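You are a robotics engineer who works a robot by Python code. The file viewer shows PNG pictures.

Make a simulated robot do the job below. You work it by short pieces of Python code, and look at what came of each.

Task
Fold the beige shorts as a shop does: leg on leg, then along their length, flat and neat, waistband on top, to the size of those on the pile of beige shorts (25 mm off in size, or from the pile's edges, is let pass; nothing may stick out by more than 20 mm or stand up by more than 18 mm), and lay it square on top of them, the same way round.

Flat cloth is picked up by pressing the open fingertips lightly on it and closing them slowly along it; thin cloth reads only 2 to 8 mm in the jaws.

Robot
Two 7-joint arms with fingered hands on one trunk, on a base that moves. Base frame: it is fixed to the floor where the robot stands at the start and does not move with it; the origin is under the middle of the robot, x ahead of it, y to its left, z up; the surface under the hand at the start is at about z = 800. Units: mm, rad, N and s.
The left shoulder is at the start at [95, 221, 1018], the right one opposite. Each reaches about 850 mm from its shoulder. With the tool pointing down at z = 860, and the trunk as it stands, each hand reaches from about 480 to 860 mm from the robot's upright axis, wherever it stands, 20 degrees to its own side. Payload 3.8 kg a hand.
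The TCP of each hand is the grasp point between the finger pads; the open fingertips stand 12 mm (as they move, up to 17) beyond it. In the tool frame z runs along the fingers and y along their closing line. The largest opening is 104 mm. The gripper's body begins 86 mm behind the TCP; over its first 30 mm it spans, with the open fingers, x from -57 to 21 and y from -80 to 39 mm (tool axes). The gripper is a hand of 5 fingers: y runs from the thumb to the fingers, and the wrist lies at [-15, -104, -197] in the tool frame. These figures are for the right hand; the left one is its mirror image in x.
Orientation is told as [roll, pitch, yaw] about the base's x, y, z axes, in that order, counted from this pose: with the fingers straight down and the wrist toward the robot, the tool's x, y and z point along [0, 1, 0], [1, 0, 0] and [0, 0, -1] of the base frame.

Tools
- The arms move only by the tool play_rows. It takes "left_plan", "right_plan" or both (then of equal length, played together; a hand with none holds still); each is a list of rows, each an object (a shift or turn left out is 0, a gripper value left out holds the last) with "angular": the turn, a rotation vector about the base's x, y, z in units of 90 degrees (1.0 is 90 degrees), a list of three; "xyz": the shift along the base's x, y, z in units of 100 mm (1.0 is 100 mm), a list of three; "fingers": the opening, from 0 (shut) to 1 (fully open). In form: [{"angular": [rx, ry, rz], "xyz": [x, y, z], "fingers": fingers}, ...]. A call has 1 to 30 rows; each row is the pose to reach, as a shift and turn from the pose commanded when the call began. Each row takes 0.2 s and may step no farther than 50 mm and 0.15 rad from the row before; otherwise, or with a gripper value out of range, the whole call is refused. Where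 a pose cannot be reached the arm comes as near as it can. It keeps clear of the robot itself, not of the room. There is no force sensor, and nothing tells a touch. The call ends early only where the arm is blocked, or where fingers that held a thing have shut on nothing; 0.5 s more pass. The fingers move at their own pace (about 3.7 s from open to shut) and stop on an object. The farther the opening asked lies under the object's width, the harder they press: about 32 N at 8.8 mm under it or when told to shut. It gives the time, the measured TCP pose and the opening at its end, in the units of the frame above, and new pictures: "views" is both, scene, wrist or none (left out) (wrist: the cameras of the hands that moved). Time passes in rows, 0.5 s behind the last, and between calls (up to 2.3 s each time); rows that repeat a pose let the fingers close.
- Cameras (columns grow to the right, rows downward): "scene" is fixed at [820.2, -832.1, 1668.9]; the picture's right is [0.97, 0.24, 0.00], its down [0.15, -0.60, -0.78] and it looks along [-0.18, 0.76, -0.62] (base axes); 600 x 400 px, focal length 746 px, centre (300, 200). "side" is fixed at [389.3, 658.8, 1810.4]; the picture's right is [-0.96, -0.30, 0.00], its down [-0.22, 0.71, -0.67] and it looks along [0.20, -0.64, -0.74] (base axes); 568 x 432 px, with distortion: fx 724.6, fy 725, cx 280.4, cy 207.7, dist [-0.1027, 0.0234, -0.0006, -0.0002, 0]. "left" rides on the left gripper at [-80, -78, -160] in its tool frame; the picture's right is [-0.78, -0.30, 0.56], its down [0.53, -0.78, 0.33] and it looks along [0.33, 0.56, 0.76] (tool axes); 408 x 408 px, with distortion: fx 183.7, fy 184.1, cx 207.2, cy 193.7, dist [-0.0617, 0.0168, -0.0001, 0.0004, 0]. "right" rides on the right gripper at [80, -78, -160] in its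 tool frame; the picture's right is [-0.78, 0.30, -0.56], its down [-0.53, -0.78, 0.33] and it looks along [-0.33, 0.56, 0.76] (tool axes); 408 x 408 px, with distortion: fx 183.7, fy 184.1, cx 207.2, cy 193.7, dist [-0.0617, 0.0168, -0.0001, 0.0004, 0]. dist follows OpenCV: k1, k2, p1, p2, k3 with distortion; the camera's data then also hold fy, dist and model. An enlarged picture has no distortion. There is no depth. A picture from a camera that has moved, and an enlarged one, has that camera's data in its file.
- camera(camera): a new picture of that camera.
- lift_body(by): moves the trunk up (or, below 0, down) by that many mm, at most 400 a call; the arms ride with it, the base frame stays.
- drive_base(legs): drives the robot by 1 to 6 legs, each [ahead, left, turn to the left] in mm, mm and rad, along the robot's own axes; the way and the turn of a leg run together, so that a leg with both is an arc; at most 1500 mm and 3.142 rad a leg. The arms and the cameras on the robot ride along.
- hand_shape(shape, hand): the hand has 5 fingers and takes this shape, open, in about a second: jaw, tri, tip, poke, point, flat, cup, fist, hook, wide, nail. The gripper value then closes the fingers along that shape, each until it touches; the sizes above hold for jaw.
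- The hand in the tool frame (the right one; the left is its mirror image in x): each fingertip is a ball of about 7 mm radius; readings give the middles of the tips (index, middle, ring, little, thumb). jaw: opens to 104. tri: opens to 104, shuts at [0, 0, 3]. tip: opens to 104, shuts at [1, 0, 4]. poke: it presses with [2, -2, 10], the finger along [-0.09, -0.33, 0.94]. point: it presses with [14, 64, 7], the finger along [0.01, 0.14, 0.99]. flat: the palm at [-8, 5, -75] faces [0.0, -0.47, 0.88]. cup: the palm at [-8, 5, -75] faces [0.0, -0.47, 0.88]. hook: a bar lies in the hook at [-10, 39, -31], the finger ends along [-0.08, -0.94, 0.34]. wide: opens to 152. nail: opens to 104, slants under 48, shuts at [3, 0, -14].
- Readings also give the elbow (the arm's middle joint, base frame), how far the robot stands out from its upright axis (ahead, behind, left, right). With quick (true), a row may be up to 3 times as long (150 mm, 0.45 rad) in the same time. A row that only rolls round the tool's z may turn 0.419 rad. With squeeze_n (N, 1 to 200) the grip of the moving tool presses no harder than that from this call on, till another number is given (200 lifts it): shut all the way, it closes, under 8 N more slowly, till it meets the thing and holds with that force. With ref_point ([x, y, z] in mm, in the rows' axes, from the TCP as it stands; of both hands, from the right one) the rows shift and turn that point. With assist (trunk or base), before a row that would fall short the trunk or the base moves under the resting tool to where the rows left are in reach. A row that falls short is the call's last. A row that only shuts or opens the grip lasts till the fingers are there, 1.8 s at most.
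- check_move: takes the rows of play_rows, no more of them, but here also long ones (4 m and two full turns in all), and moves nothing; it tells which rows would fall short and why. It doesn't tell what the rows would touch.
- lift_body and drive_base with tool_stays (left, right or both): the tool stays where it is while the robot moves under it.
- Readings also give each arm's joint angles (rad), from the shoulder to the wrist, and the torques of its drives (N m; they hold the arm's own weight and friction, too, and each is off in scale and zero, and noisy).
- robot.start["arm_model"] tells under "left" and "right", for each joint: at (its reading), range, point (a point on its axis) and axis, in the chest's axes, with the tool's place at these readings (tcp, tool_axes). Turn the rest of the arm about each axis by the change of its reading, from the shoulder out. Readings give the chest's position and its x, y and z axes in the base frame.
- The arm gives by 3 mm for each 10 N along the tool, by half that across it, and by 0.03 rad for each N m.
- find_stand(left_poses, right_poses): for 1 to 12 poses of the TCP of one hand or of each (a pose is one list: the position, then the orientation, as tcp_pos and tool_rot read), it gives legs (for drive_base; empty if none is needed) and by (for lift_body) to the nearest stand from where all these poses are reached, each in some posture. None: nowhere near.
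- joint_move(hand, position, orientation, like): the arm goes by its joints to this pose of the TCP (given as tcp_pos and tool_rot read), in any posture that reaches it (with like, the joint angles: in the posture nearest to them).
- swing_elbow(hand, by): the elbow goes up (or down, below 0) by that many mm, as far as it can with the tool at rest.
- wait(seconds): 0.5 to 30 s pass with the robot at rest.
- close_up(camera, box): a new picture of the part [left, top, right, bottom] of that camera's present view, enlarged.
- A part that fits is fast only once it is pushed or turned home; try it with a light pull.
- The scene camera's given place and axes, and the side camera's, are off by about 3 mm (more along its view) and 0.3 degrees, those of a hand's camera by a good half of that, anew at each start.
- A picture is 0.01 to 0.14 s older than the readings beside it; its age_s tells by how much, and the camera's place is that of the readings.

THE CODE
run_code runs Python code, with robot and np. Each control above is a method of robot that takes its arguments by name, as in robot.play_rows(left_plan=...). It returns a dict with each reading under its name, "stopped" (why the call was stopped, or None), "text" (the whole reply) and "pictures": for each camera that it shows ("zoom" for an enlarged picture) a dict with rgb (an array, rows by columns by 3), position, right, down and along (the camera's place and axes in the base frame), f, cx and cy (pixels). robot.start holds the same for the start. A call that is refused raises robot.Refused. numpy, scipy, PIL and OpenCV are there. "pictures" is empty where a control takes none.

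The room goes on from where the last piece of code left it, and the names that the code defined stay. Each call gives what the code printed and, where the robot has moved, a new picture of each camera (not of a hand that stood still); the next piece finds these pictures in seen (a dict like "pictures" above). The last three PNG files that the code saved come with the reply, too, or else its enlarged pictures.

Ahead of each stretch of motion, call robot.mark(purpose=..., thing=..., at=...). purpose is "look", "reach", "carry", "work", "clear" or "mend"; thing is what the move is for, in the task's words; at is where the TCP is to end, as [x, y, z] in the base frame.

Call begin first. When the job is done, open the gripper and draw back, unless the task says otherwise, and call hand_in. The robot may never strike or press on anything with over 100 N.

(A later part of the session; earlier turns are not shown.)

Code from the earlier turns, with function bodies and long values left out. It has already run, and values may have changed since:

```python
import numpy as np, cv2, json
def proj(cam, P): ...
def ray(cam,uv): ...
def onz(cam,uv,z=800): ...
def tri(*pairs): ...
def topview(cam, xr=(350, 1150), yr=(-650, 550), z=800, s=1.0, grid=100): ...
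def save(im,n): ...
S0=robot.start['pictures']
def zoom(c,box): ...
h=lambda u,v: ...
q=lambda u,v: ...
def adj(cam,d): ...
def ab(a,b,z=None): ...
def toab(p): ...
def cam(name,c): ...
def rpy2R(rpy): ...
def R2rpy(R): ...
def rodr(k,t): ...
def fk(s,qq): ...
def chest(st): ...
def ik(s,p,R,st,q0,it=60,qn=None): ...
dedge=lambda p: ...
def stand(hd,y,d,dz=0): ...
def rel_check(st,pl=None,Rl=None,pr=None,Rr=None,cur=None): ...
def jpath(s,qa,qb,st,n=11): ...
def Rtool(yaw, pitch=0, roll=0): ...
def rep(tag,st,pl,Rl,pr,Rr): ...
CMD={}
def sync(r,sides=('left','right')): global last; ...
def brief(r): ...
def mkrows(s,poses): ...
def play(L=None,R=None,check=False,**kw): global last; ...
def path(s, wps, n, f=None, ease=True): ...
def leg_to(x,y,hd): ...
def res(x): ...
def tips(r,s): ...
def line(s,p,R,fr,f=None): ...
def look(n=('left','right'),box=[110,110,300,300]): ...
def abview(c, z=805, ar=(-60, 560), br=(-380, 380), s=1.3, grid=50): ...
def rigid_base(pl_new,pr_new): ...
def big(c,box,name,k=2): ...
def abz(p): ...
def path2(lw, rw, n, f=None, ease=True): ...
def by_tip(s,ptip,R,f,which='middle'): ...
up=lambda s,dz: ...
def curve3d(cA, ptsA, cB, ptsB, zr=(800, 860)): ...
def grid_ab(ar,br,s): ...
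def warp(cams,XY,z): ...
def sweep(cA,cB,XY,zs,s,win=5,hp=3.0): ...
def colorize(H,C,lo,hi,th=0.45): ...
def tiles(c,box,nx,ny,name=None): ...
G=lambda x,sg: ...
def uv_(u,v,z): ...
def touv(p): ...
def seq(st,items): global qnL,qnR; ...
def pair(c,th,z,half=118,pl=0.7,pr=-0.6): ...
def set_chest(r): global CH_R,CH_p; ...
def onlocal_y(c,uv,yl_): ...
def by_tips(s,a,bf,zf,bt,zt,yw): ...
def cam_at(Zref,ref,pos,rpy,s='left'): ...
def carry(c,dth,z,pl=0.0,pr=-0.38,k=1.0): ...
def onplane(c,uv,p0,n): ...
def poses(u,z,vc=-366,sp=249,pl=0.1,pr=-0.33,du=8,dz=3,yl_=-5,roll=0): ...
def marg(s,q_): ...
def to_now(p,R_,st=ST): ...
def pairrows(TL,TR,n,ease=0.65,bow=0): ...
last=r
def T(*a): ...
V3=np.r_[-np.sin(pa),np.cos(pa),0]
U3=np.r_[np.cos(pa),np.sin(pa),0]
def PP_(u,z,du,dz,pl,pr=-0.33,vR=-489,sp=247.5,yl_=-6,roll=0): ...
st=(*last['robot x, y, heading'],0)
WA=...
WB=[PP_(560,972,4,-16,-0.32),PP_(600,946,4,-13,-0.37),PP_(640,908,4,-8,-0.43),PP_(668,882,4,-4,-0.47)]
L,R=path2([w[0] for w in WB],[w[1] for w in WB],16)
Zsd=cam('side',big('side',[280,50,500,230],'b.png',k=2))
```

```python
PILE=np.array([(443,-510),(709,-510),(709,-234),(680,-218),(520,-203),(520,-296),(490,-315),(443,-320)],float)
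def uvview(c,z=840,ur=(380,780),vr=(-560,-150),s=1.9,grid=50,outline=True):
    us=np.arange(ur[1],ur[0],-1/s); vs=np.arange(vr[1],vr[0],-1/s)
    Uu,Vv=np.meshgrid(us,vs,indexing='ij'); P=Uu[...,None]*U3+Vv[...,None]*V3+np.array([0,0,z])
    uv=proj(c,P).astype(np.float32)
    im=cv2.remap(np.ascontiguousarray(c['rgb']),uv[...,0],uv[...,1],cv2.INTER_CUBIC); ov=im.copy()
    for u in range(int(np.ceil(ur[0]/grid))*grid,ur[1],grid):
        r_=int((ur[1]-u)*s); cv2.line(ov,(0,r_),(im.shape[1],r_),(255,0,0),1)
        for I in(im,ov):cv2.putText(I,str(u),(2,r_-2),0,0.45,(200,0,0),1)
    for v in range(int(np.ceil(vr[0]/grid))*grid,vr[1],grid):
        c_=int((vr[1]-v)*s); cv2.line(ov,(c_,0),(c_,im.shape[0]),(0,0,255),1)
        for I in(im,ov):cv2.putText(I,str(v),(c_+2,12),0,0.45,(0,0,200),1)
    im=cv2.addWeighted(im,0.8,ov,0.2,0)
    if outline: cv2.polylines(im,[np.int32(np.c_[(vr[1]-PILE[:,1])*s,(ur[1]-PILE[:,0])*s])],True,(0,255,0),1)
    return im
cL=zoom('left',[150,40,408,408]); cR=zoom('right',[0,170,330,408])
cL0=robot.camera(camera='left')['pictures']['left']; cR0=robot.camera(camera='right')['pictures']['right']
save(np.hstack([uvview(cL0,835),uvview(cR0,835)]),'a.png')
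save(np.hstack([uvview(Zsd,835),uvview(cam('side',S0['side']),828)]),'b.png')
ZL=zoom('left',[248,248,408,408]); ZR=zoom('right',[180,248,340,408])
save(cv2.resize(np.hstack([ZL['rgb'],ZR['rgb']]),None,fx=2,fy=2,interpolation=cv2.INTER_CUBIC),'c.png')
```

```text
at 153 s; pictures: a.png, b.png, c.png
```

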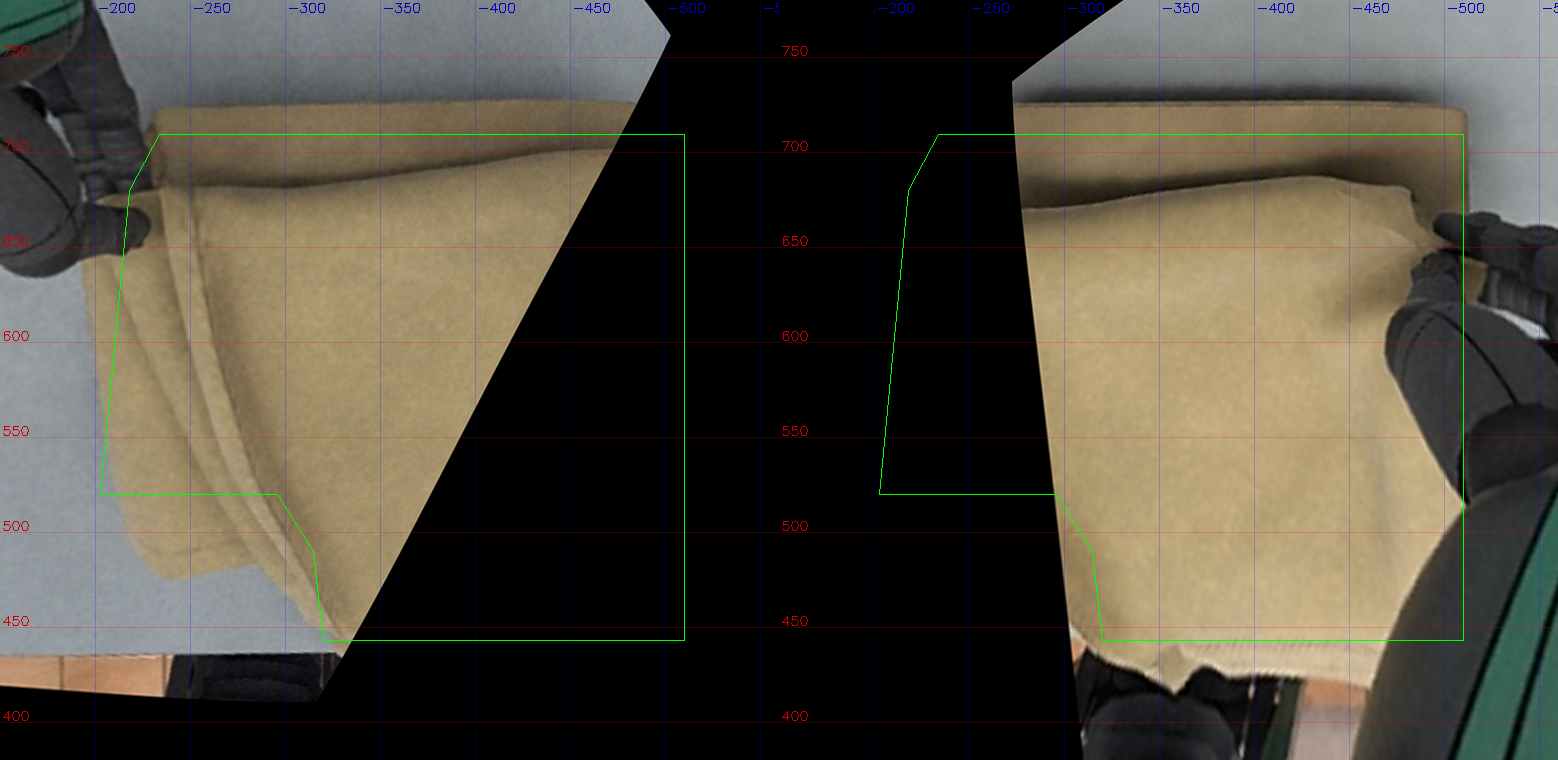

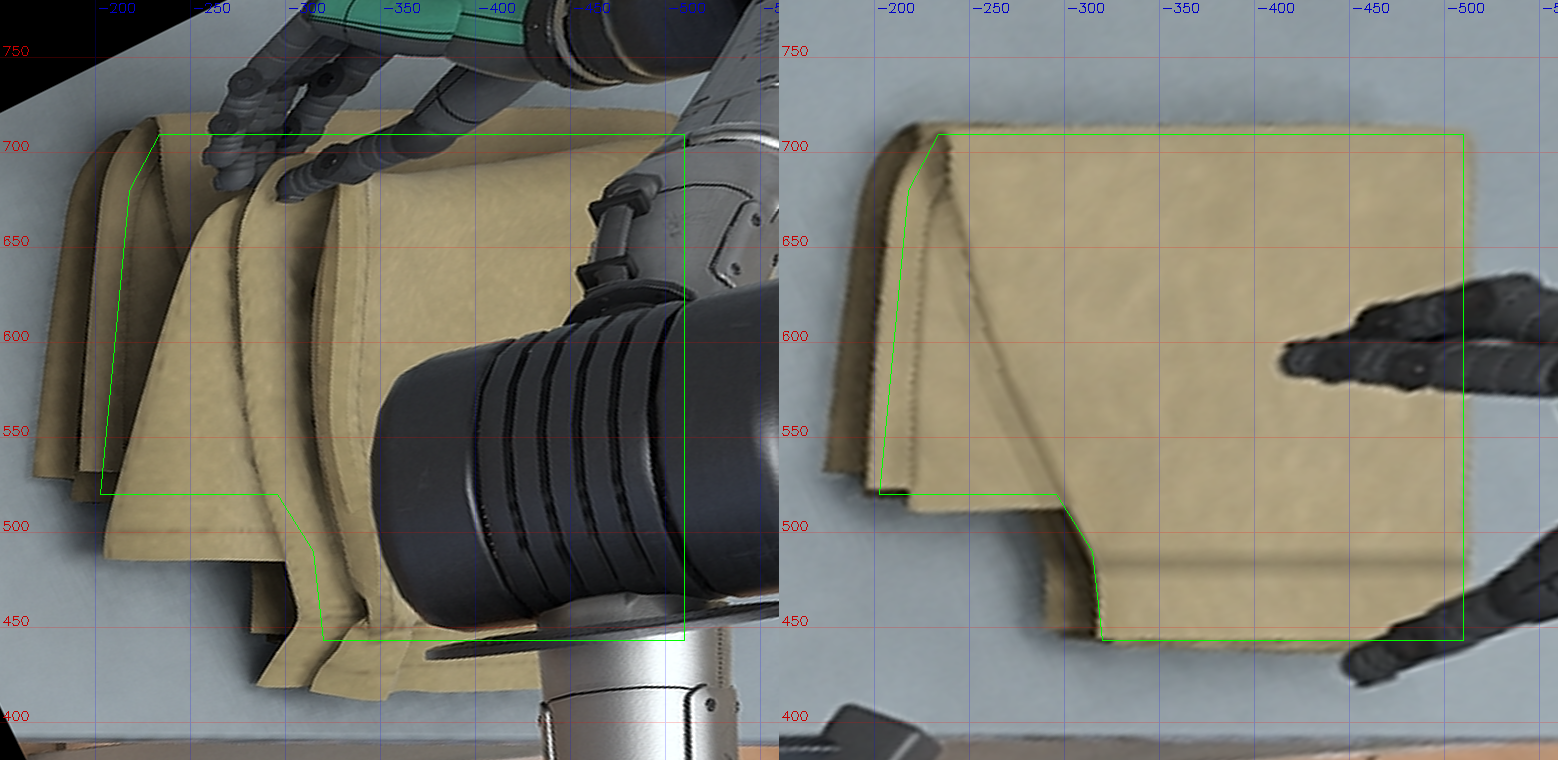

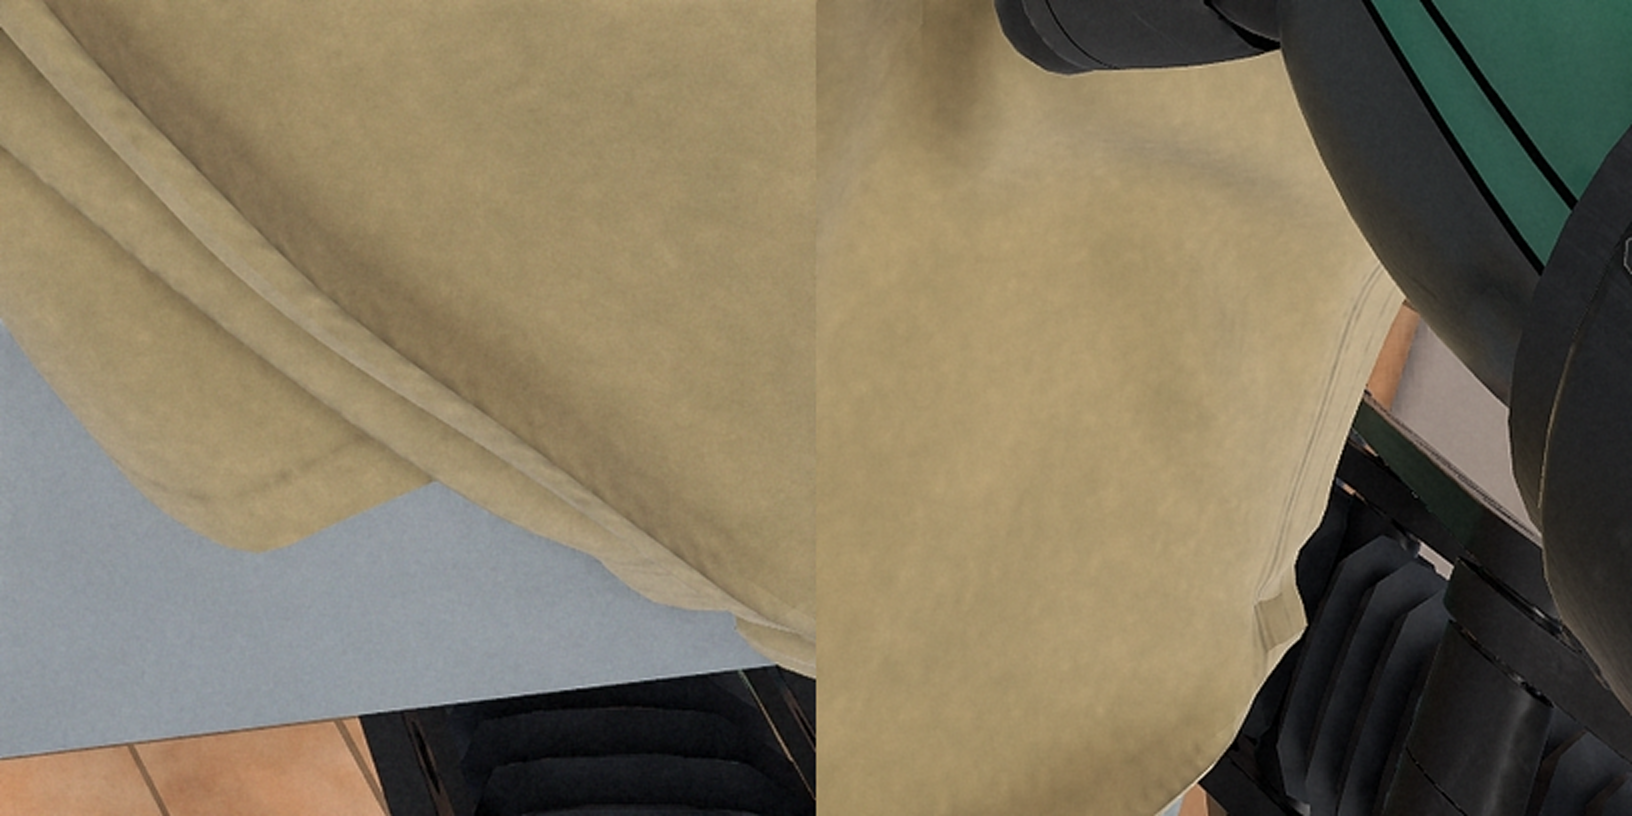

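```python
WC=[PP_(684,874,3,-2,-0.49),PP_(696,866,2,-1,-0.5),PP_(699,858,2,0,-0.5)]
L,R=path2([w[0] for w in WC],[w[1] for w in WC],9)
r=play(L=L,R=R)
Zsd=cam('side',big('side',[270,50,490,230],'b.png',k=2))
cL0=robot.camera(camera='left')['pictures']['left']; cR0=robot.camera(camera='right')['pictures']['right']
save(np.hstack([uvview(cL0,835),uvview(cR0,835)]),'a.png')
save(np.hstack([uvview(Zsd,835),uvview(cam('side',S0['side']),835)]),'c.png')
```

```text
t 155.0 stopped None base [50.0, -259.5, -0.247] chest [42.3, -258.2, 1220.8] out [680.0, 380.0, 310.0, 340.0]
left [651.1, -345.7, 858.3] [-0.005, 0.499, -0.107] w 2.5 cmd-meas [ 0.1 -0.7 -0.3] q [1.541, 0.093, -1.948, 0.668, 1.717, -1.14, 0.735] elb [417.1, -123.9, 1177.2]
   tips [[-1.2, 11.3, 3.9], [12.7, 7.8, 3.2], [27.2, 2.0, 2.2], [41.7, 4.8, -12.9], [-0.5, -3.8, 1.4]] tq [18.6, -1.01, 3.41, -1.66, -0.25, 0.4, 0.13]
right [614.7, -590.5, 858.8] [0.0, 0.328, -1.721] w 0.9 cmd-meas [ 0.2 -0.8 -0.8] q [1.539, 0.26, -1.913, 0.757, 1.477, -1.377, 2.035] elb [294.0, -599.1, 1177.9]
   tips [[6.5, 11.2, 4.9], [-13.3, 13.3, 6.2], [-28.3, 4.1, 0.9], [-43.4, 4.8, -12.8], [-4.5, 4.1, -1.2]] tq [20.49, 0.2, 4.31, -1.68, -0.35, 0.09, 0.16]
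at 155 s; pictures: scene, right, left, side, b.png, a.png, c.png
```

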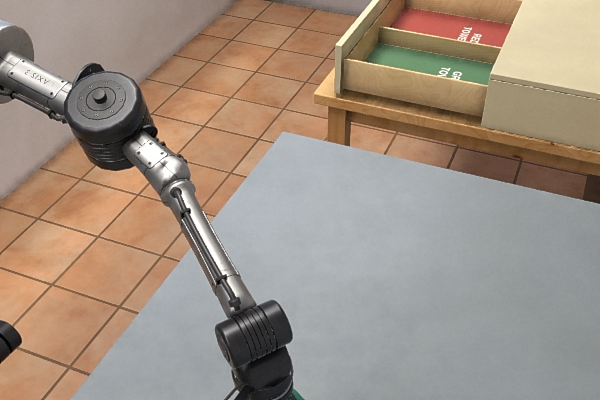

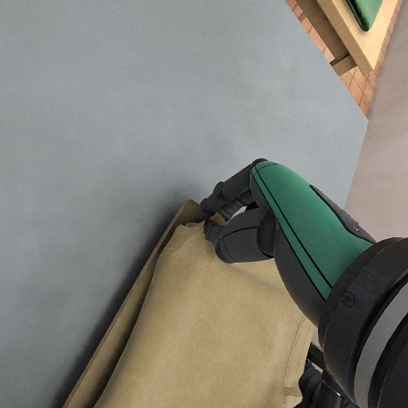

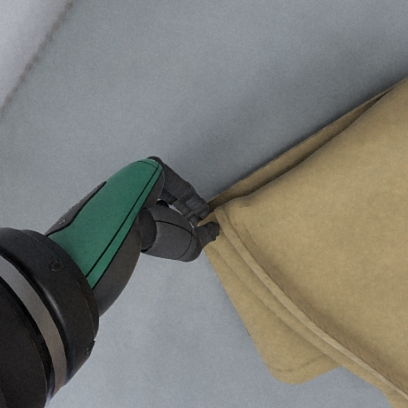

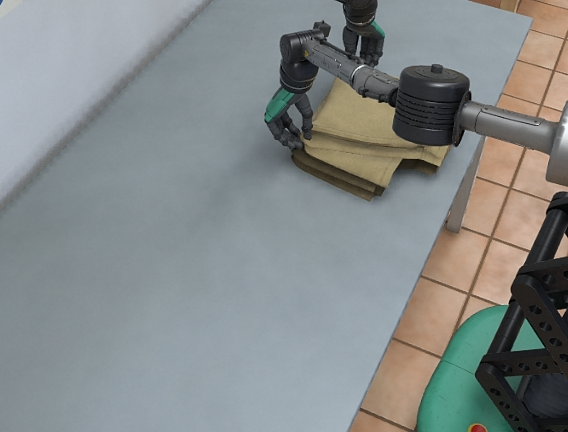

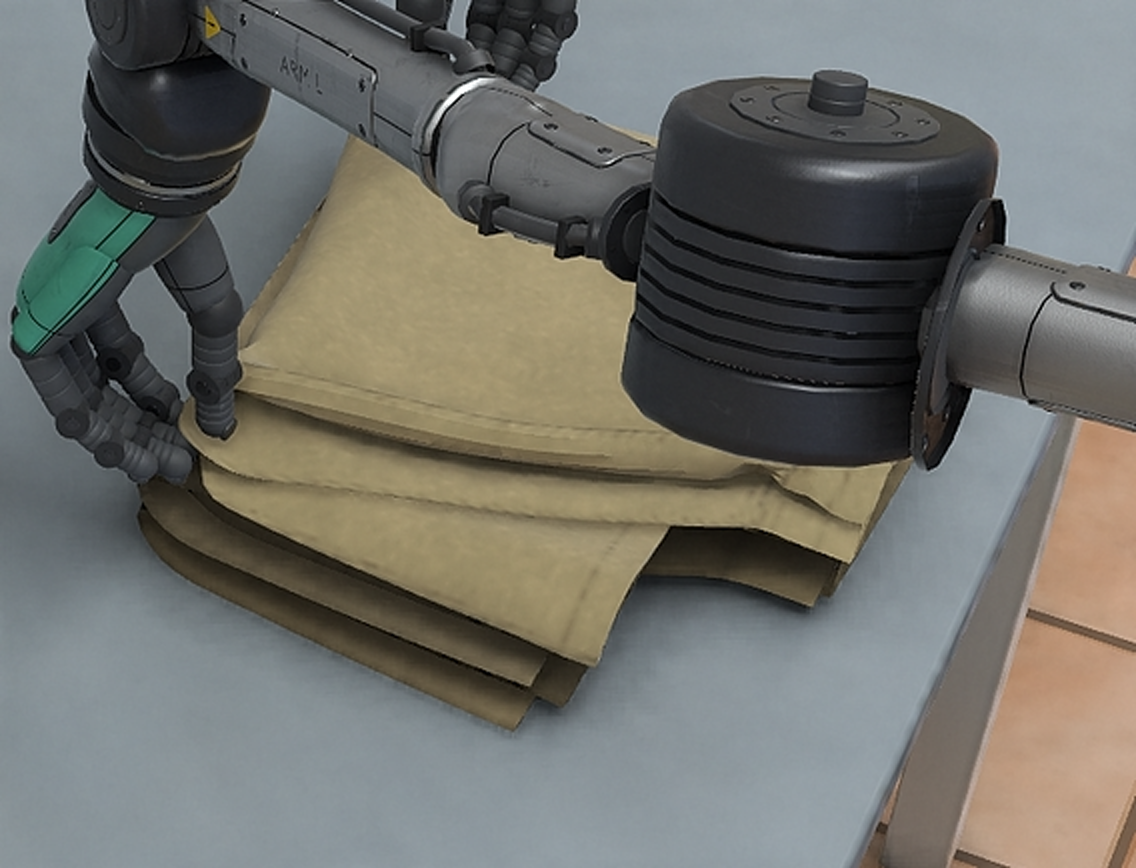

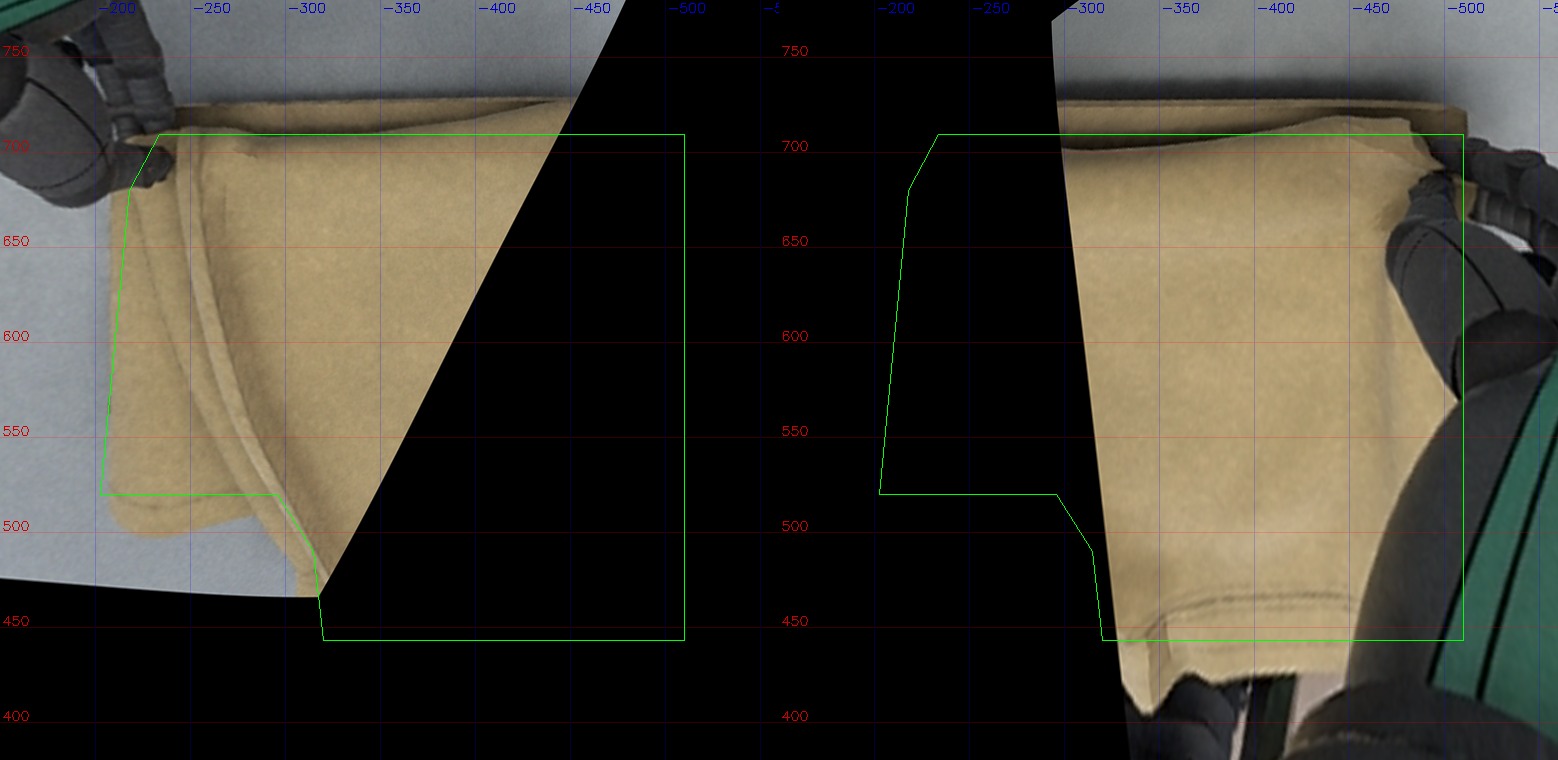

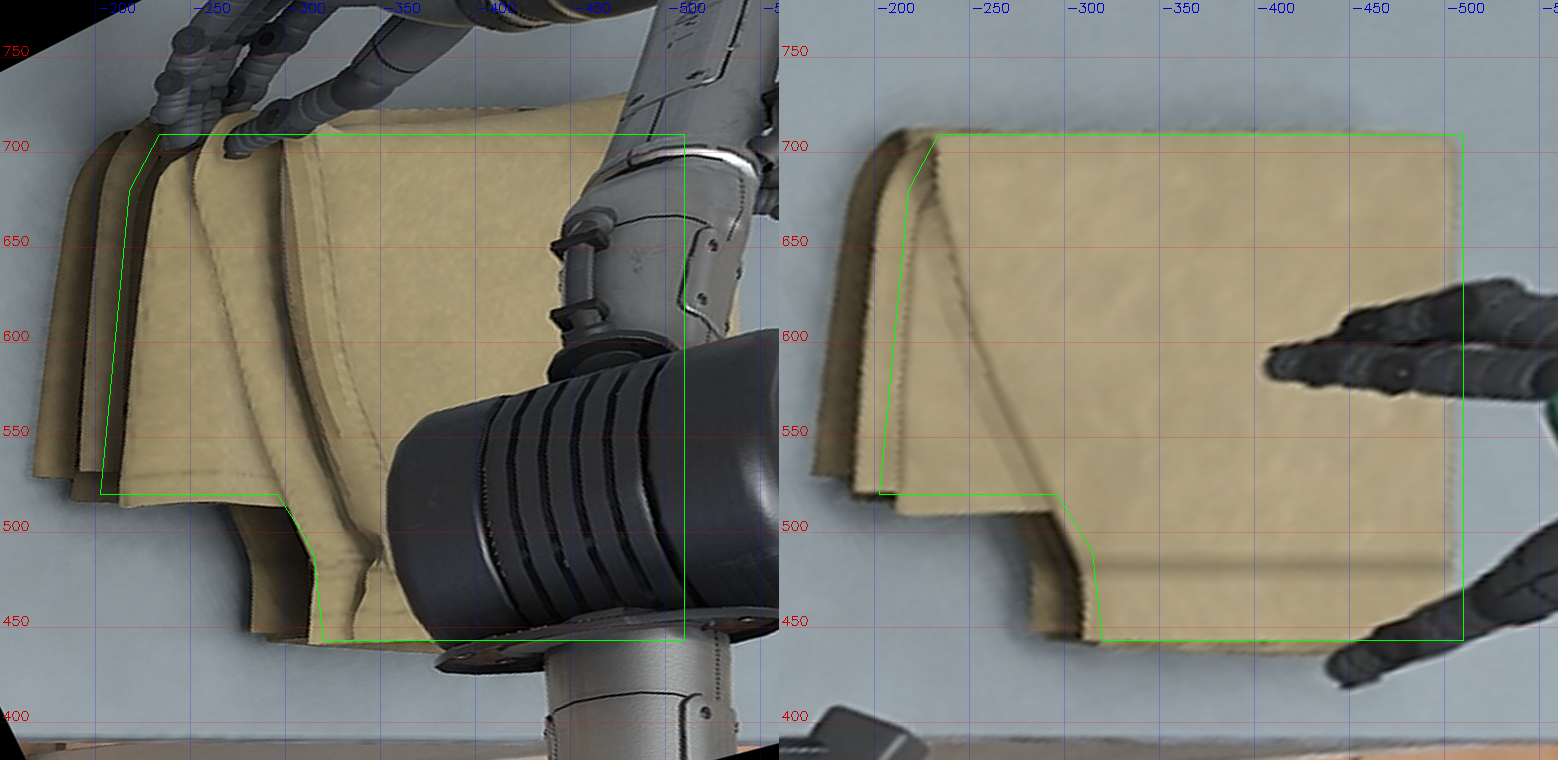

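```python
pl0,Rl0=CMD['left']; u0,v0,z0=touv(pl0); print(u0,v0,z0)
rows=[(uv_(u0+d,v0+e,z0+k),Rl0,f) for d,e,k,f in [(1,0,0,0.3),(3,0,0.5,0.3),(6,0,1,0.3),(8,1,2,0.3),(10,2,3,0.3),(11,4,5,0.3)]]
CMD_b=CMD['left']; CMD['left']=rows[-1][:2]
rows+=path('left',[(uv_(u0+12,v0+14,z0+20),Rtool(np.radians(-6),-0.48)),(uv_(u0-15,v0+30,z0+65),Rtool(np.radians(-6),-0.35))],7,f=0.3)
CMD['left']=CMD_b
robot.mark(purpose='clear',thing='beige shorts on the pile',at=[float(x) for x in rows[-1][0]])
r=play(L=rows)
Zsd=cam('side',big('side',[270,50,490,230],'b.png',k=2))
cL0=robot.camera(camera='left')['pictures']['left']; cR0=robot.camera(camera='right')['pictures']['right']
save(np.hstack([uvview(cL0,845),uvview(Zsd,845)]),'a.png')
```

```text
697.0 -241.5 858.0
t 158.1 stopped None base [50.0, -259.5, -0.247] chest [42.6, -258.3, 1220.5] out [660.0, 380.0, 380.0, 340.0]
left [641.3, -313.5, 922.8] [-0.005, 0.349, -0.105] w 32.0 cmd-meas [-0.2 -1.   0.2] q [1.798, 0.372, -2.053, 1.239, 1.592, -1.056, 1.038] elb [427.0, -42.0, 1248.0]
   tips [[-6.3, 22.8, 4.9], [10.8, 22.2, 3.9], [28.2, 22.4, -0.4], [43.0, 24.2, -12.1], [-0.1, -24.6, 2.9]] tq [17.82, -0.77, 5.72, -2.22, -0.32, 0.1, 0.1]
right [614.8, -590.4, 858.6] [0.0, 0.328, -1.721] w 0.9 cmd-meas [ 0.1 -0.9 -0.6] q [1.541, 0.26, -1.913, 0.761, 1.477, -1.377, 2.037] elb [294.0, -599.1, 1177.9]
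   tips [[6.5, 11.2, 4.9], [-13.3, 13.3, 6.2], [-28.3, 4.1, 0.9], [-43.4, 4.8, -12.8], [-4.5, 4.1, -1.2]] tq [20.67, 0.08, 4.36, -1.82, -0.3, 0.02, 0.11]
at 158 s; pictures: scene, left, side, b.png, a.png
```

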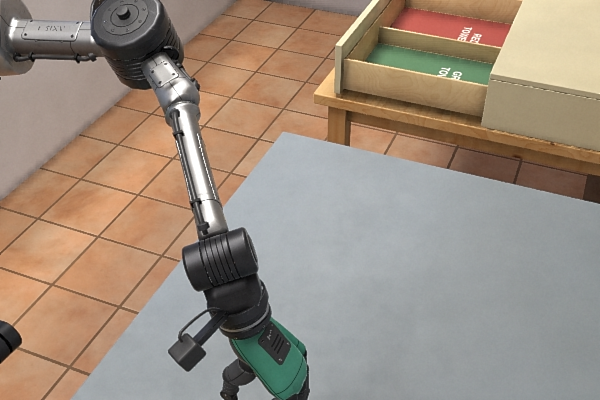

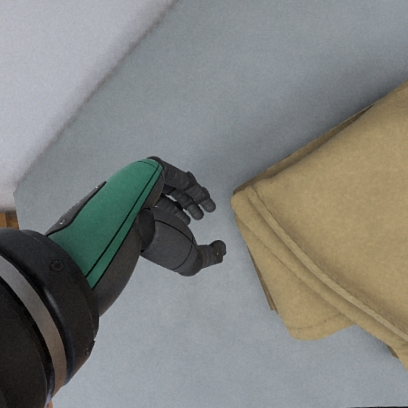

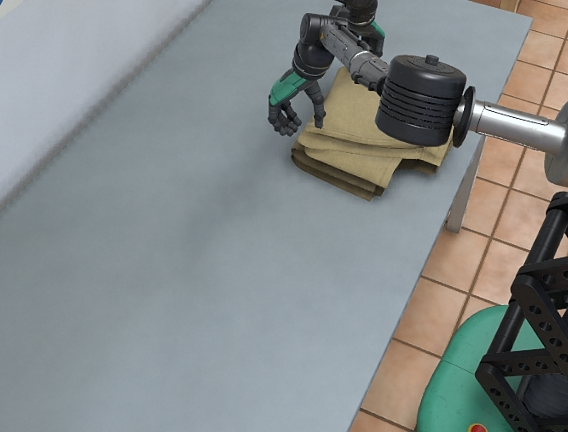

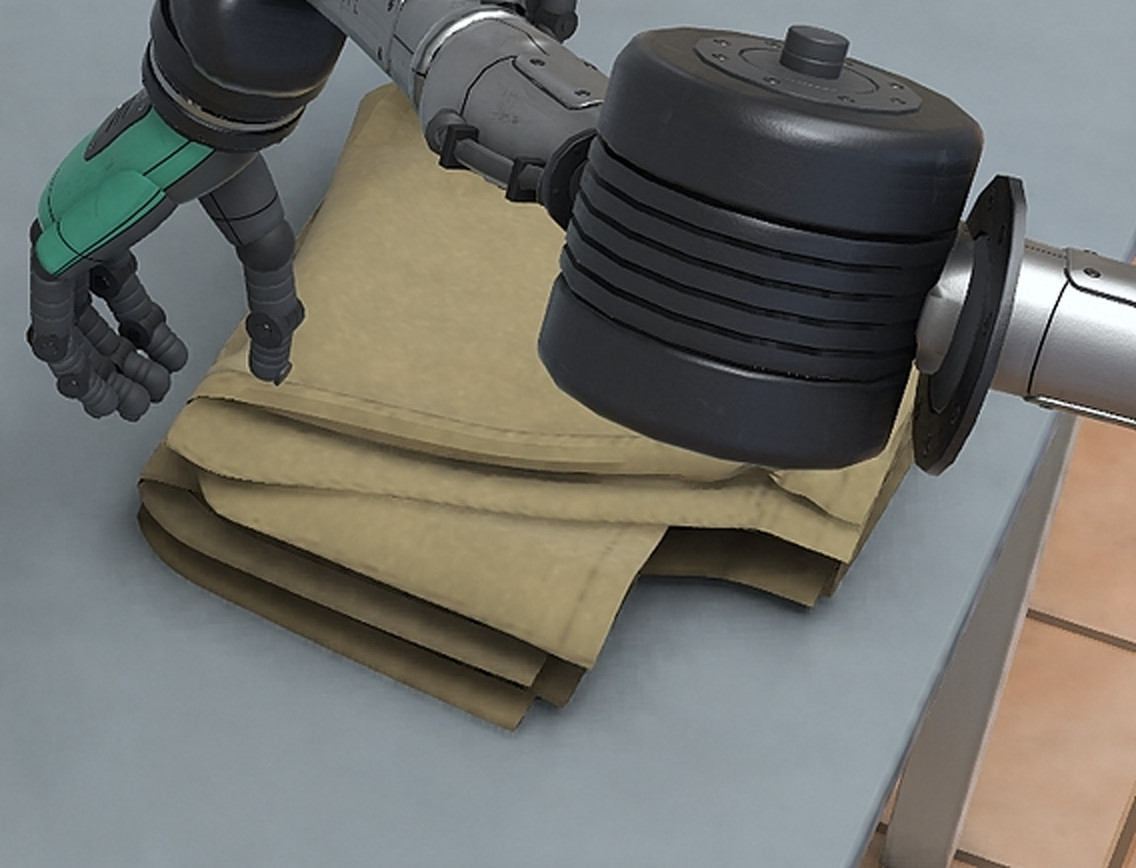

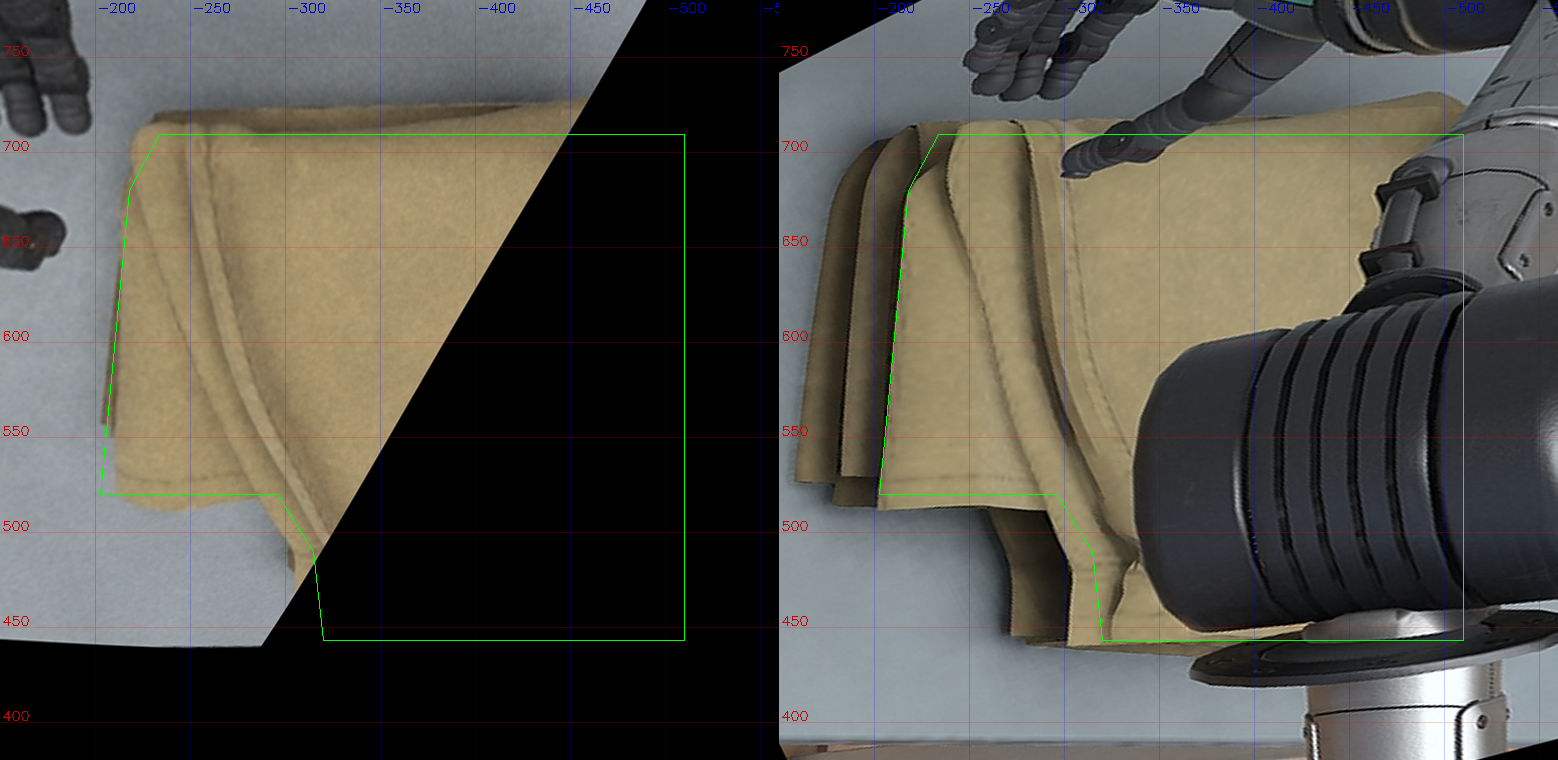

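```python
pr0,Rr0=CMD['right']; u0,v0,z0=touv(pr0); print(u0,v0,z0)
rows=[]
for k in (0.05,0.16,0.28,0.4,0.52,0.64,0.76,0.88,1.0):
    rows.append((uv_(u0,v0-21*k,z0+1+9*k),Rr0,0.45))
CMD_b=CMD['right']; CMD['right']=rows[-1][:2]
rows+=path('right',[(uv_(u0,v0-25,z0+30),Rr0),(uv_(u0-40,v0-25,z0+75),Rtool(np.radians(-98.8),-0.25))],7,f=0.45)
CMD['right']=CMD_b
robot.mark(purpose='clear',thing='beige shorts on the pile',at=[float(x) for x in rows[-1][0]])
r=play(R=rows)
Zsd=cam('side',big('side',[270,30,490,210],'b.png',k=2))
cL0=robot.camera(camera='left')['pictures']['left']; cR0=robot.camera(camera='right')['pictures']['right']
save(np.hstack([uvview(cL0,850),uvview(cR0,850)]),'a.png')
ZR=big('right',[60,150,318,408],'c.png',k=2)
```

```text
699.0 -489.0 858.0
t 161.7 stopped None base [50.0, -259.5, -0.247] chest [42.7, -258.2, 1220.7] out [650.0, 380.0, 380.0, 410.0]
left [641.4, -313.2, 922.8] [-0.005, 0.351, -0.105] w 32.0 cmd-meas [-0.3 -1.3  0.2] q [1.798, 0.372, -2.051, 1.237, 1.592, -1.056, 1.037] elb [427.0, -42.0, 1248.0]
   tips [[-6.3, 22.8, 4.9], [10.8, 22.2, 3.9], [28.2, 22.4, -0.4], [43.0, 24.2, -12.1], [-0.1, -24.6, 2.9]] tq [17.72, -0.96, 5.66, -2.21, -0.3, 0.18, 0.11]
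right [571.9, -608.6, 932.8] [0.0, 0.248, -1.724] w 46.7 cmd-meas [-0.4 -1.2  0.2] q [1.738, 0.485, -1.948, 1.194, 1.445, -1.524, 2.196] elb [263.1, -657.1, 1233.1]
   tips [[5.9, 31.1, 3.6], [-11.3, 31.6, 4.2], [-27.7, 30.9, 0.4], [-43.2, 32.6, -11.8], [0.5, -31.8, 2.8]] tq [18.96, 0.31, 6.14, -1.75, -0.3, -0.44, 0.06]
at 162 s; pictures: scene, right, side, b.png, a.png, c.png
```

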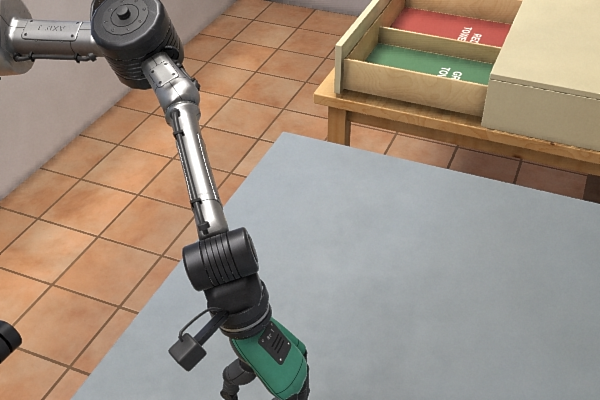

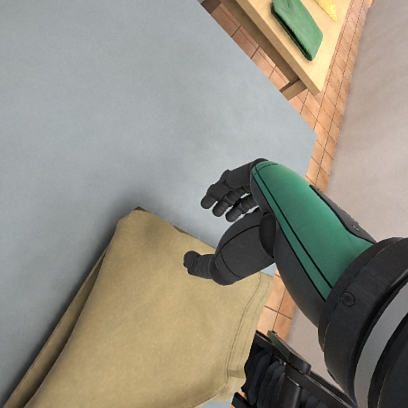

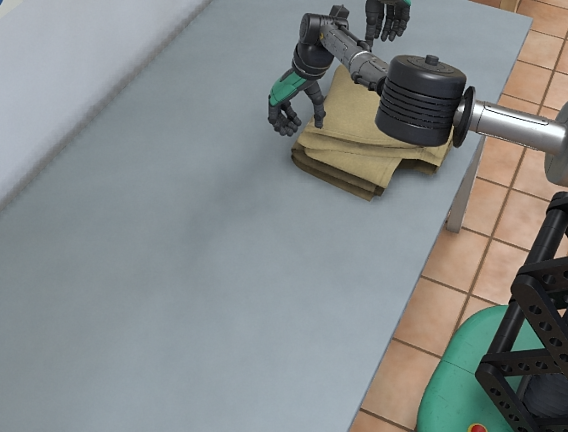

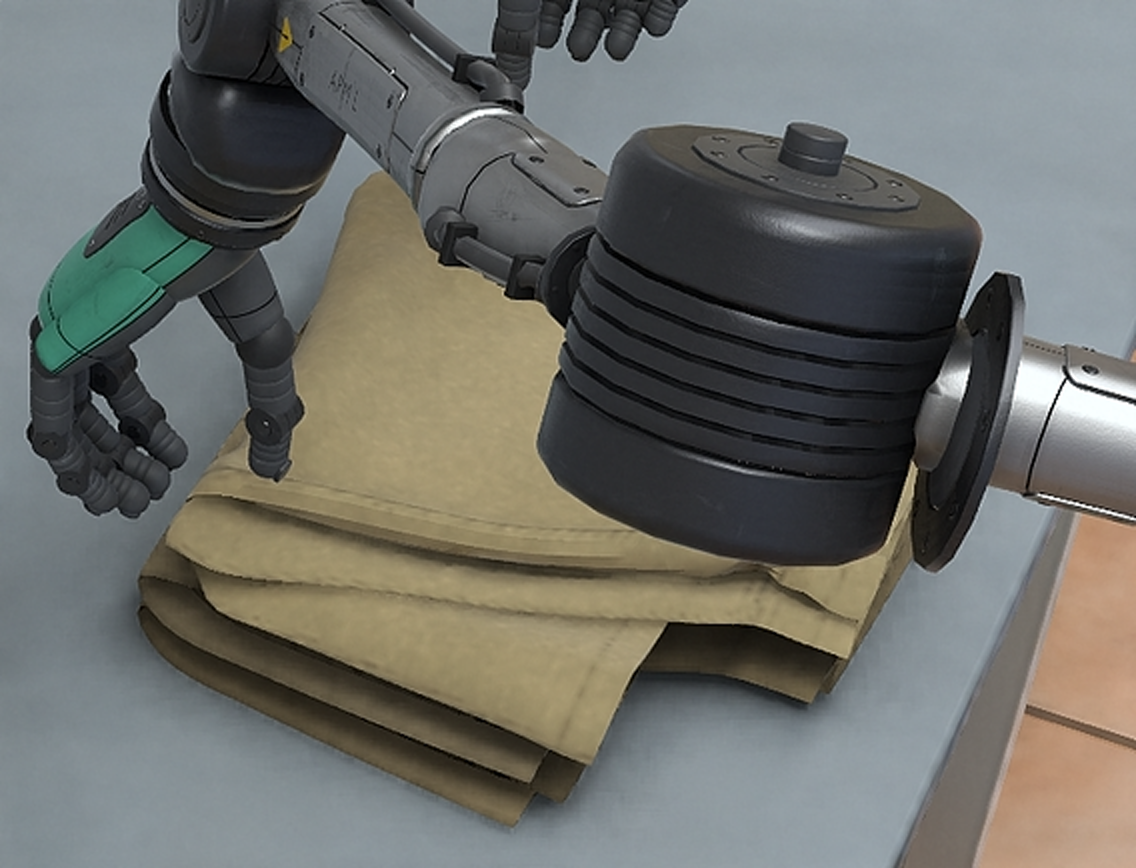

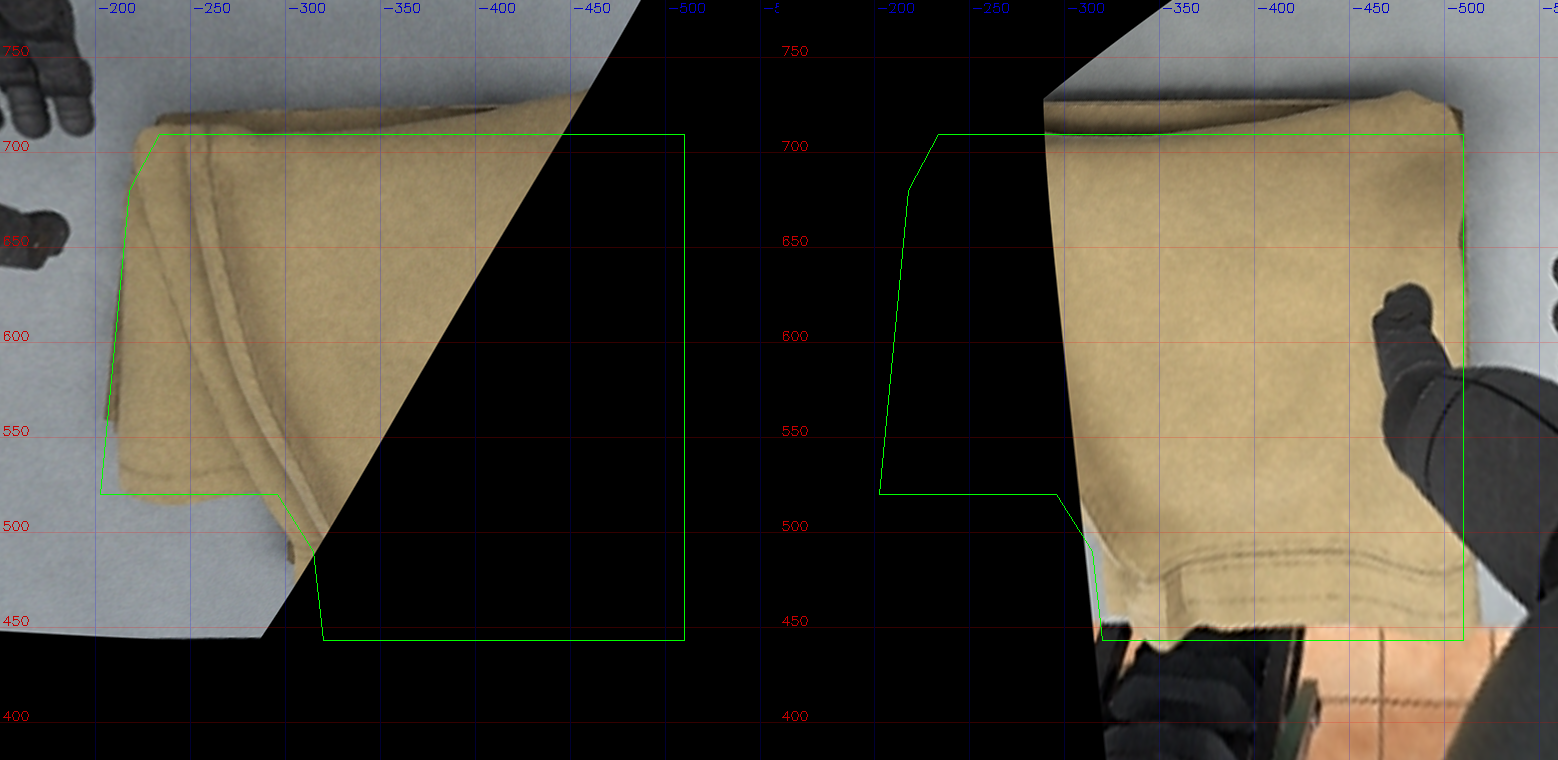

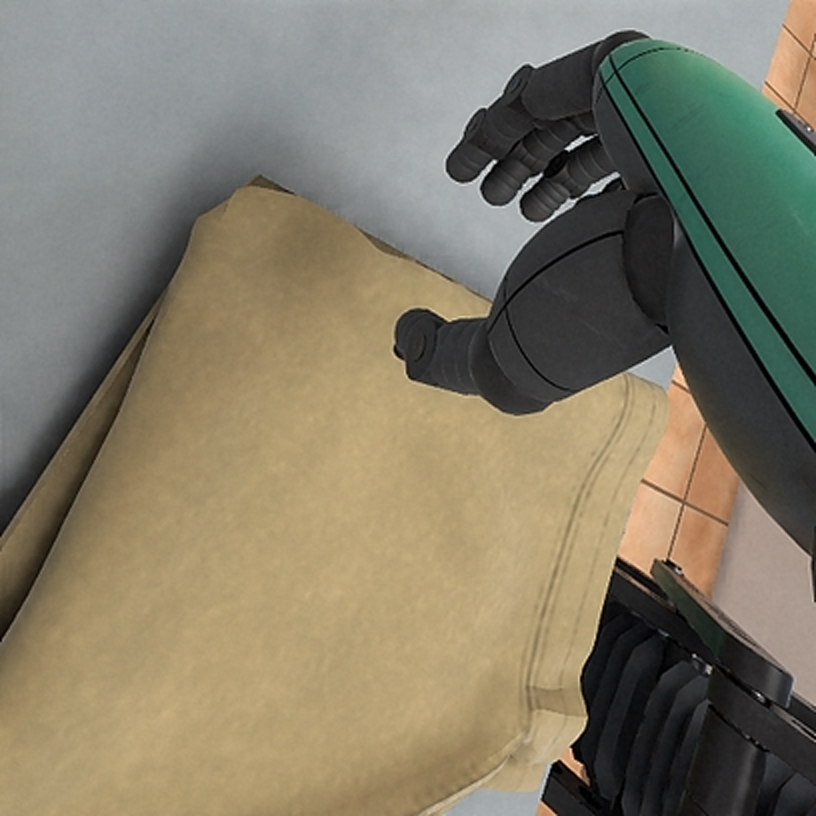

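```python
print(touv(np.array(cL0['position'])),touv(np.array(cR0['position'])),touv(np.array(Zsd['position'])))
```

```text
[ 667.9 -291.1 1099.8] [ 739.4 -477.  1106.7] [ 283.   711.1 1812.8]
at 162 s; pictures: none, as the robot has not moved
```

```python
def grid_uv(ur,vr,s):
    us=np.arange(ur[1],ur[0],-1/s); vs=np.arange(vr[1],vr[0],-1/s)
    Uu,Vv=np.meshgrid(us,vs,indexing='ij'); return Uu[...,None]*U3[:2]+Vv[...,None]*V3[:2]
def pbox(c,ur=(430,740),vr=(-525,-195),z=850):
    uv=np.array([proj(c,uv_(u,v,z)) for u in ur for v in vr]); H_,W_=c['rgb'].shape[:2]
    return [int(max(0,uv[:,0].min())),int(max(0,uv[:,1].min())),int(min(W_,uv[:,0].max())),int(min(H_,uv[:,1].max()))]
UR,VR,SS=(420,750),(-540,-190),1.6
XY=grid_uv(UR,VR,SS)
def annot(im):
    im=np.ascontiguousarray(im)
    for u in range(450,750,50): cv2.line(im,(0,int((UR[1]-u)*SS)),(8,int((UR[1]-u)*SS)),(255,255,255),1); cv2.putText(im,str(u),(10,int((UR[1]-u)*SS)+4),0,0.4,(255,255,255),1)
    for v in range(-500,-190,50): cv2.line(im,(int((VR[1]-v)*SS),0),(int((VR[1]-v)*SS),8),(255,255,255),1); cv2.putText(im,str(v),(int((VR[1]-v)*SS)-14,20),0,0.4,(255,255,255),1)
    cv2.polylines(im,[np.int32(np.c_[(VR[1]-PILE[:,1])*SS,(UR[1]-PILE[:,0])*SS])],True,(255,255,255),1); return im
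def bar(lo,hi,hh):
    b=colorize(np.repeat(np.linspace(hi,lo,hh)[:,None],50,1),np.ones((hh,50)),lo,hi)
    for z in range(lo,hi+1,10): cv2.putText(b,str(z),(8,int(np.clip((hi-z)/(hi-lo)*hh+4,10,hh-2))),0,0.45,(0,0,0),1)
    return b
def table(H,C,th=0.45,step=25):
    print('u\\v ',' '.join('%4d'%v for v in range(-210,-520,-step)))
    for u in range(725,435,-step):
        o=[]
        for v in range(-210,-520,-step):
            i,j=int((UR[1]-u)*SS),int((VR[1]-v)*SS); hh=H[i-6:i+7,j-6:j+7][C[i-6:i+7,j-6:j+7]>th]
            o.append('%4d'%np.median(hh) if hh.size>50 else '   .')
        print('%4d'%u,' '.join(o))
TL_=tiles('left',pbox(cL0),2,2); TR_=tiles('right',pbox(cR0),2,2); TS_=tiles('side',[285,50,480,200],2,2)
zs=np.arange(825,895,1.0)
H1,C1=sweep(TL_,TR_,XY,zs,SS); H2,C2=sweep(TL_,TS_,XY,zs,SS); H3,C3=sweep(TR_,TS_,XY,zs,SS)
save(np.hstack([annot(colorize(H,C,830,890)) for H,C in((H1,C1),(H2,C2),(H3,C3))]+[bar(830,890,XY.shape[0])]),'a.png')
table(H1,C1); table(H2,C2); table(H3,C3)
```

```text
u\v  -210 -235 -260 -285 -310 -335 -360 -385 -410 -435 -460 -485 -510
 725    .    .    .  832  834  835  893  889  888  874  848    .    .
 700    .    .    .    .  856  862  866    .    .    .    .    .    .
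 675    .    .    .    .    .    .    .    .    .    .    .    .    .
 650    .    .    .    .    .    .    .    .    .    .    .    .    .
 625    .    .    .  832    .    .    .    .    .    .    .    .    .
 600    .    .    .    .    .    .  859    .    .    .    .    .    .
 575    .    .    .    .  852    .  826    .    .    .    .    .    .
 550    .    .    .    .    .  887    .    .    .    .    .    .    .
 525    .    .    .    .  841    .    .    .    .    .    .    .    .
 500    .    .    .    .    .    .    .    .    .    .    .    .    .
 475    .    .    .    .  842    .    .    .    .    .    .    .    .
 450    .    .    .    .  827    .    .    .    .    .    .    .    .
u\v  -210 -235 -260 -285 -310 -335 -360 -385 -410 -435 -460 -485 -510
 725    .    .    .    .    .    .  868    .  825  825    .    .    .
 700  831  863  825  864    .    .    .    .    .    .    .    .    .
 675  846  857  825    .    .    .    .    .    .    .    .    .    .
 650  845  857  828    .    .    .    .    .    .    .    .    .    .
 625  825  858  865    .    .    .    .    .    .    .    .    .    .
 600  855  857  842  851  845    .    .    .    .    .    .    .    .
 575  842  886  853  850    .    .  880    .    .    .    .    .    .
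 550  841    .  851  837    .  894    .    .    .    .    .    .    .
 525    .  848  845  848  855    .    .    .    .    .    .    .    .
 500    .    .    .  866  851  825    .    .    .    .    .    .    .
 475  878    .    .    .  843    .    .    .    .    .    .    .    .
 450    .  853    .    .    .    .    .    .    .    .    .    .    .
u\v  -210 -235 -260 -285 -310 -335 -360 -385 -410 -435 -460 -485 -510
 725    .    .    .  825  825  827    .  894  891  828  841  836    .
 700    .    .    .  843    .    .  861  854  863  862    .  843    .
 675    .    .    .  833    .  862    .  876    .    .    .    .    .
 650    .    .    .  833  853  852    .  849  849  849  894  846    .
 625    .    .    .  826    .  850    .  850  880    .  894    .    .
 600    .    .    .  827    .  849    .    .    .    .  871    .  830
 575    .    .    .    .  845    .    .    .    .    .  865    .    .
 550    .    .    .  826    .  891    .    .    .  874  830  858  840
 525    .    .    .    .  844  827    .    .    .  869  829  825  876
 500    .    .    .    .  849  851  884  881    .  843    .  831  885
 475    .    .    .    .  843  854  874  869    .  845  887  829  837
 450    .    .    .    .  840  842  866  843    .  855  884  861  841
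at 162 s; pictures: a.png
```

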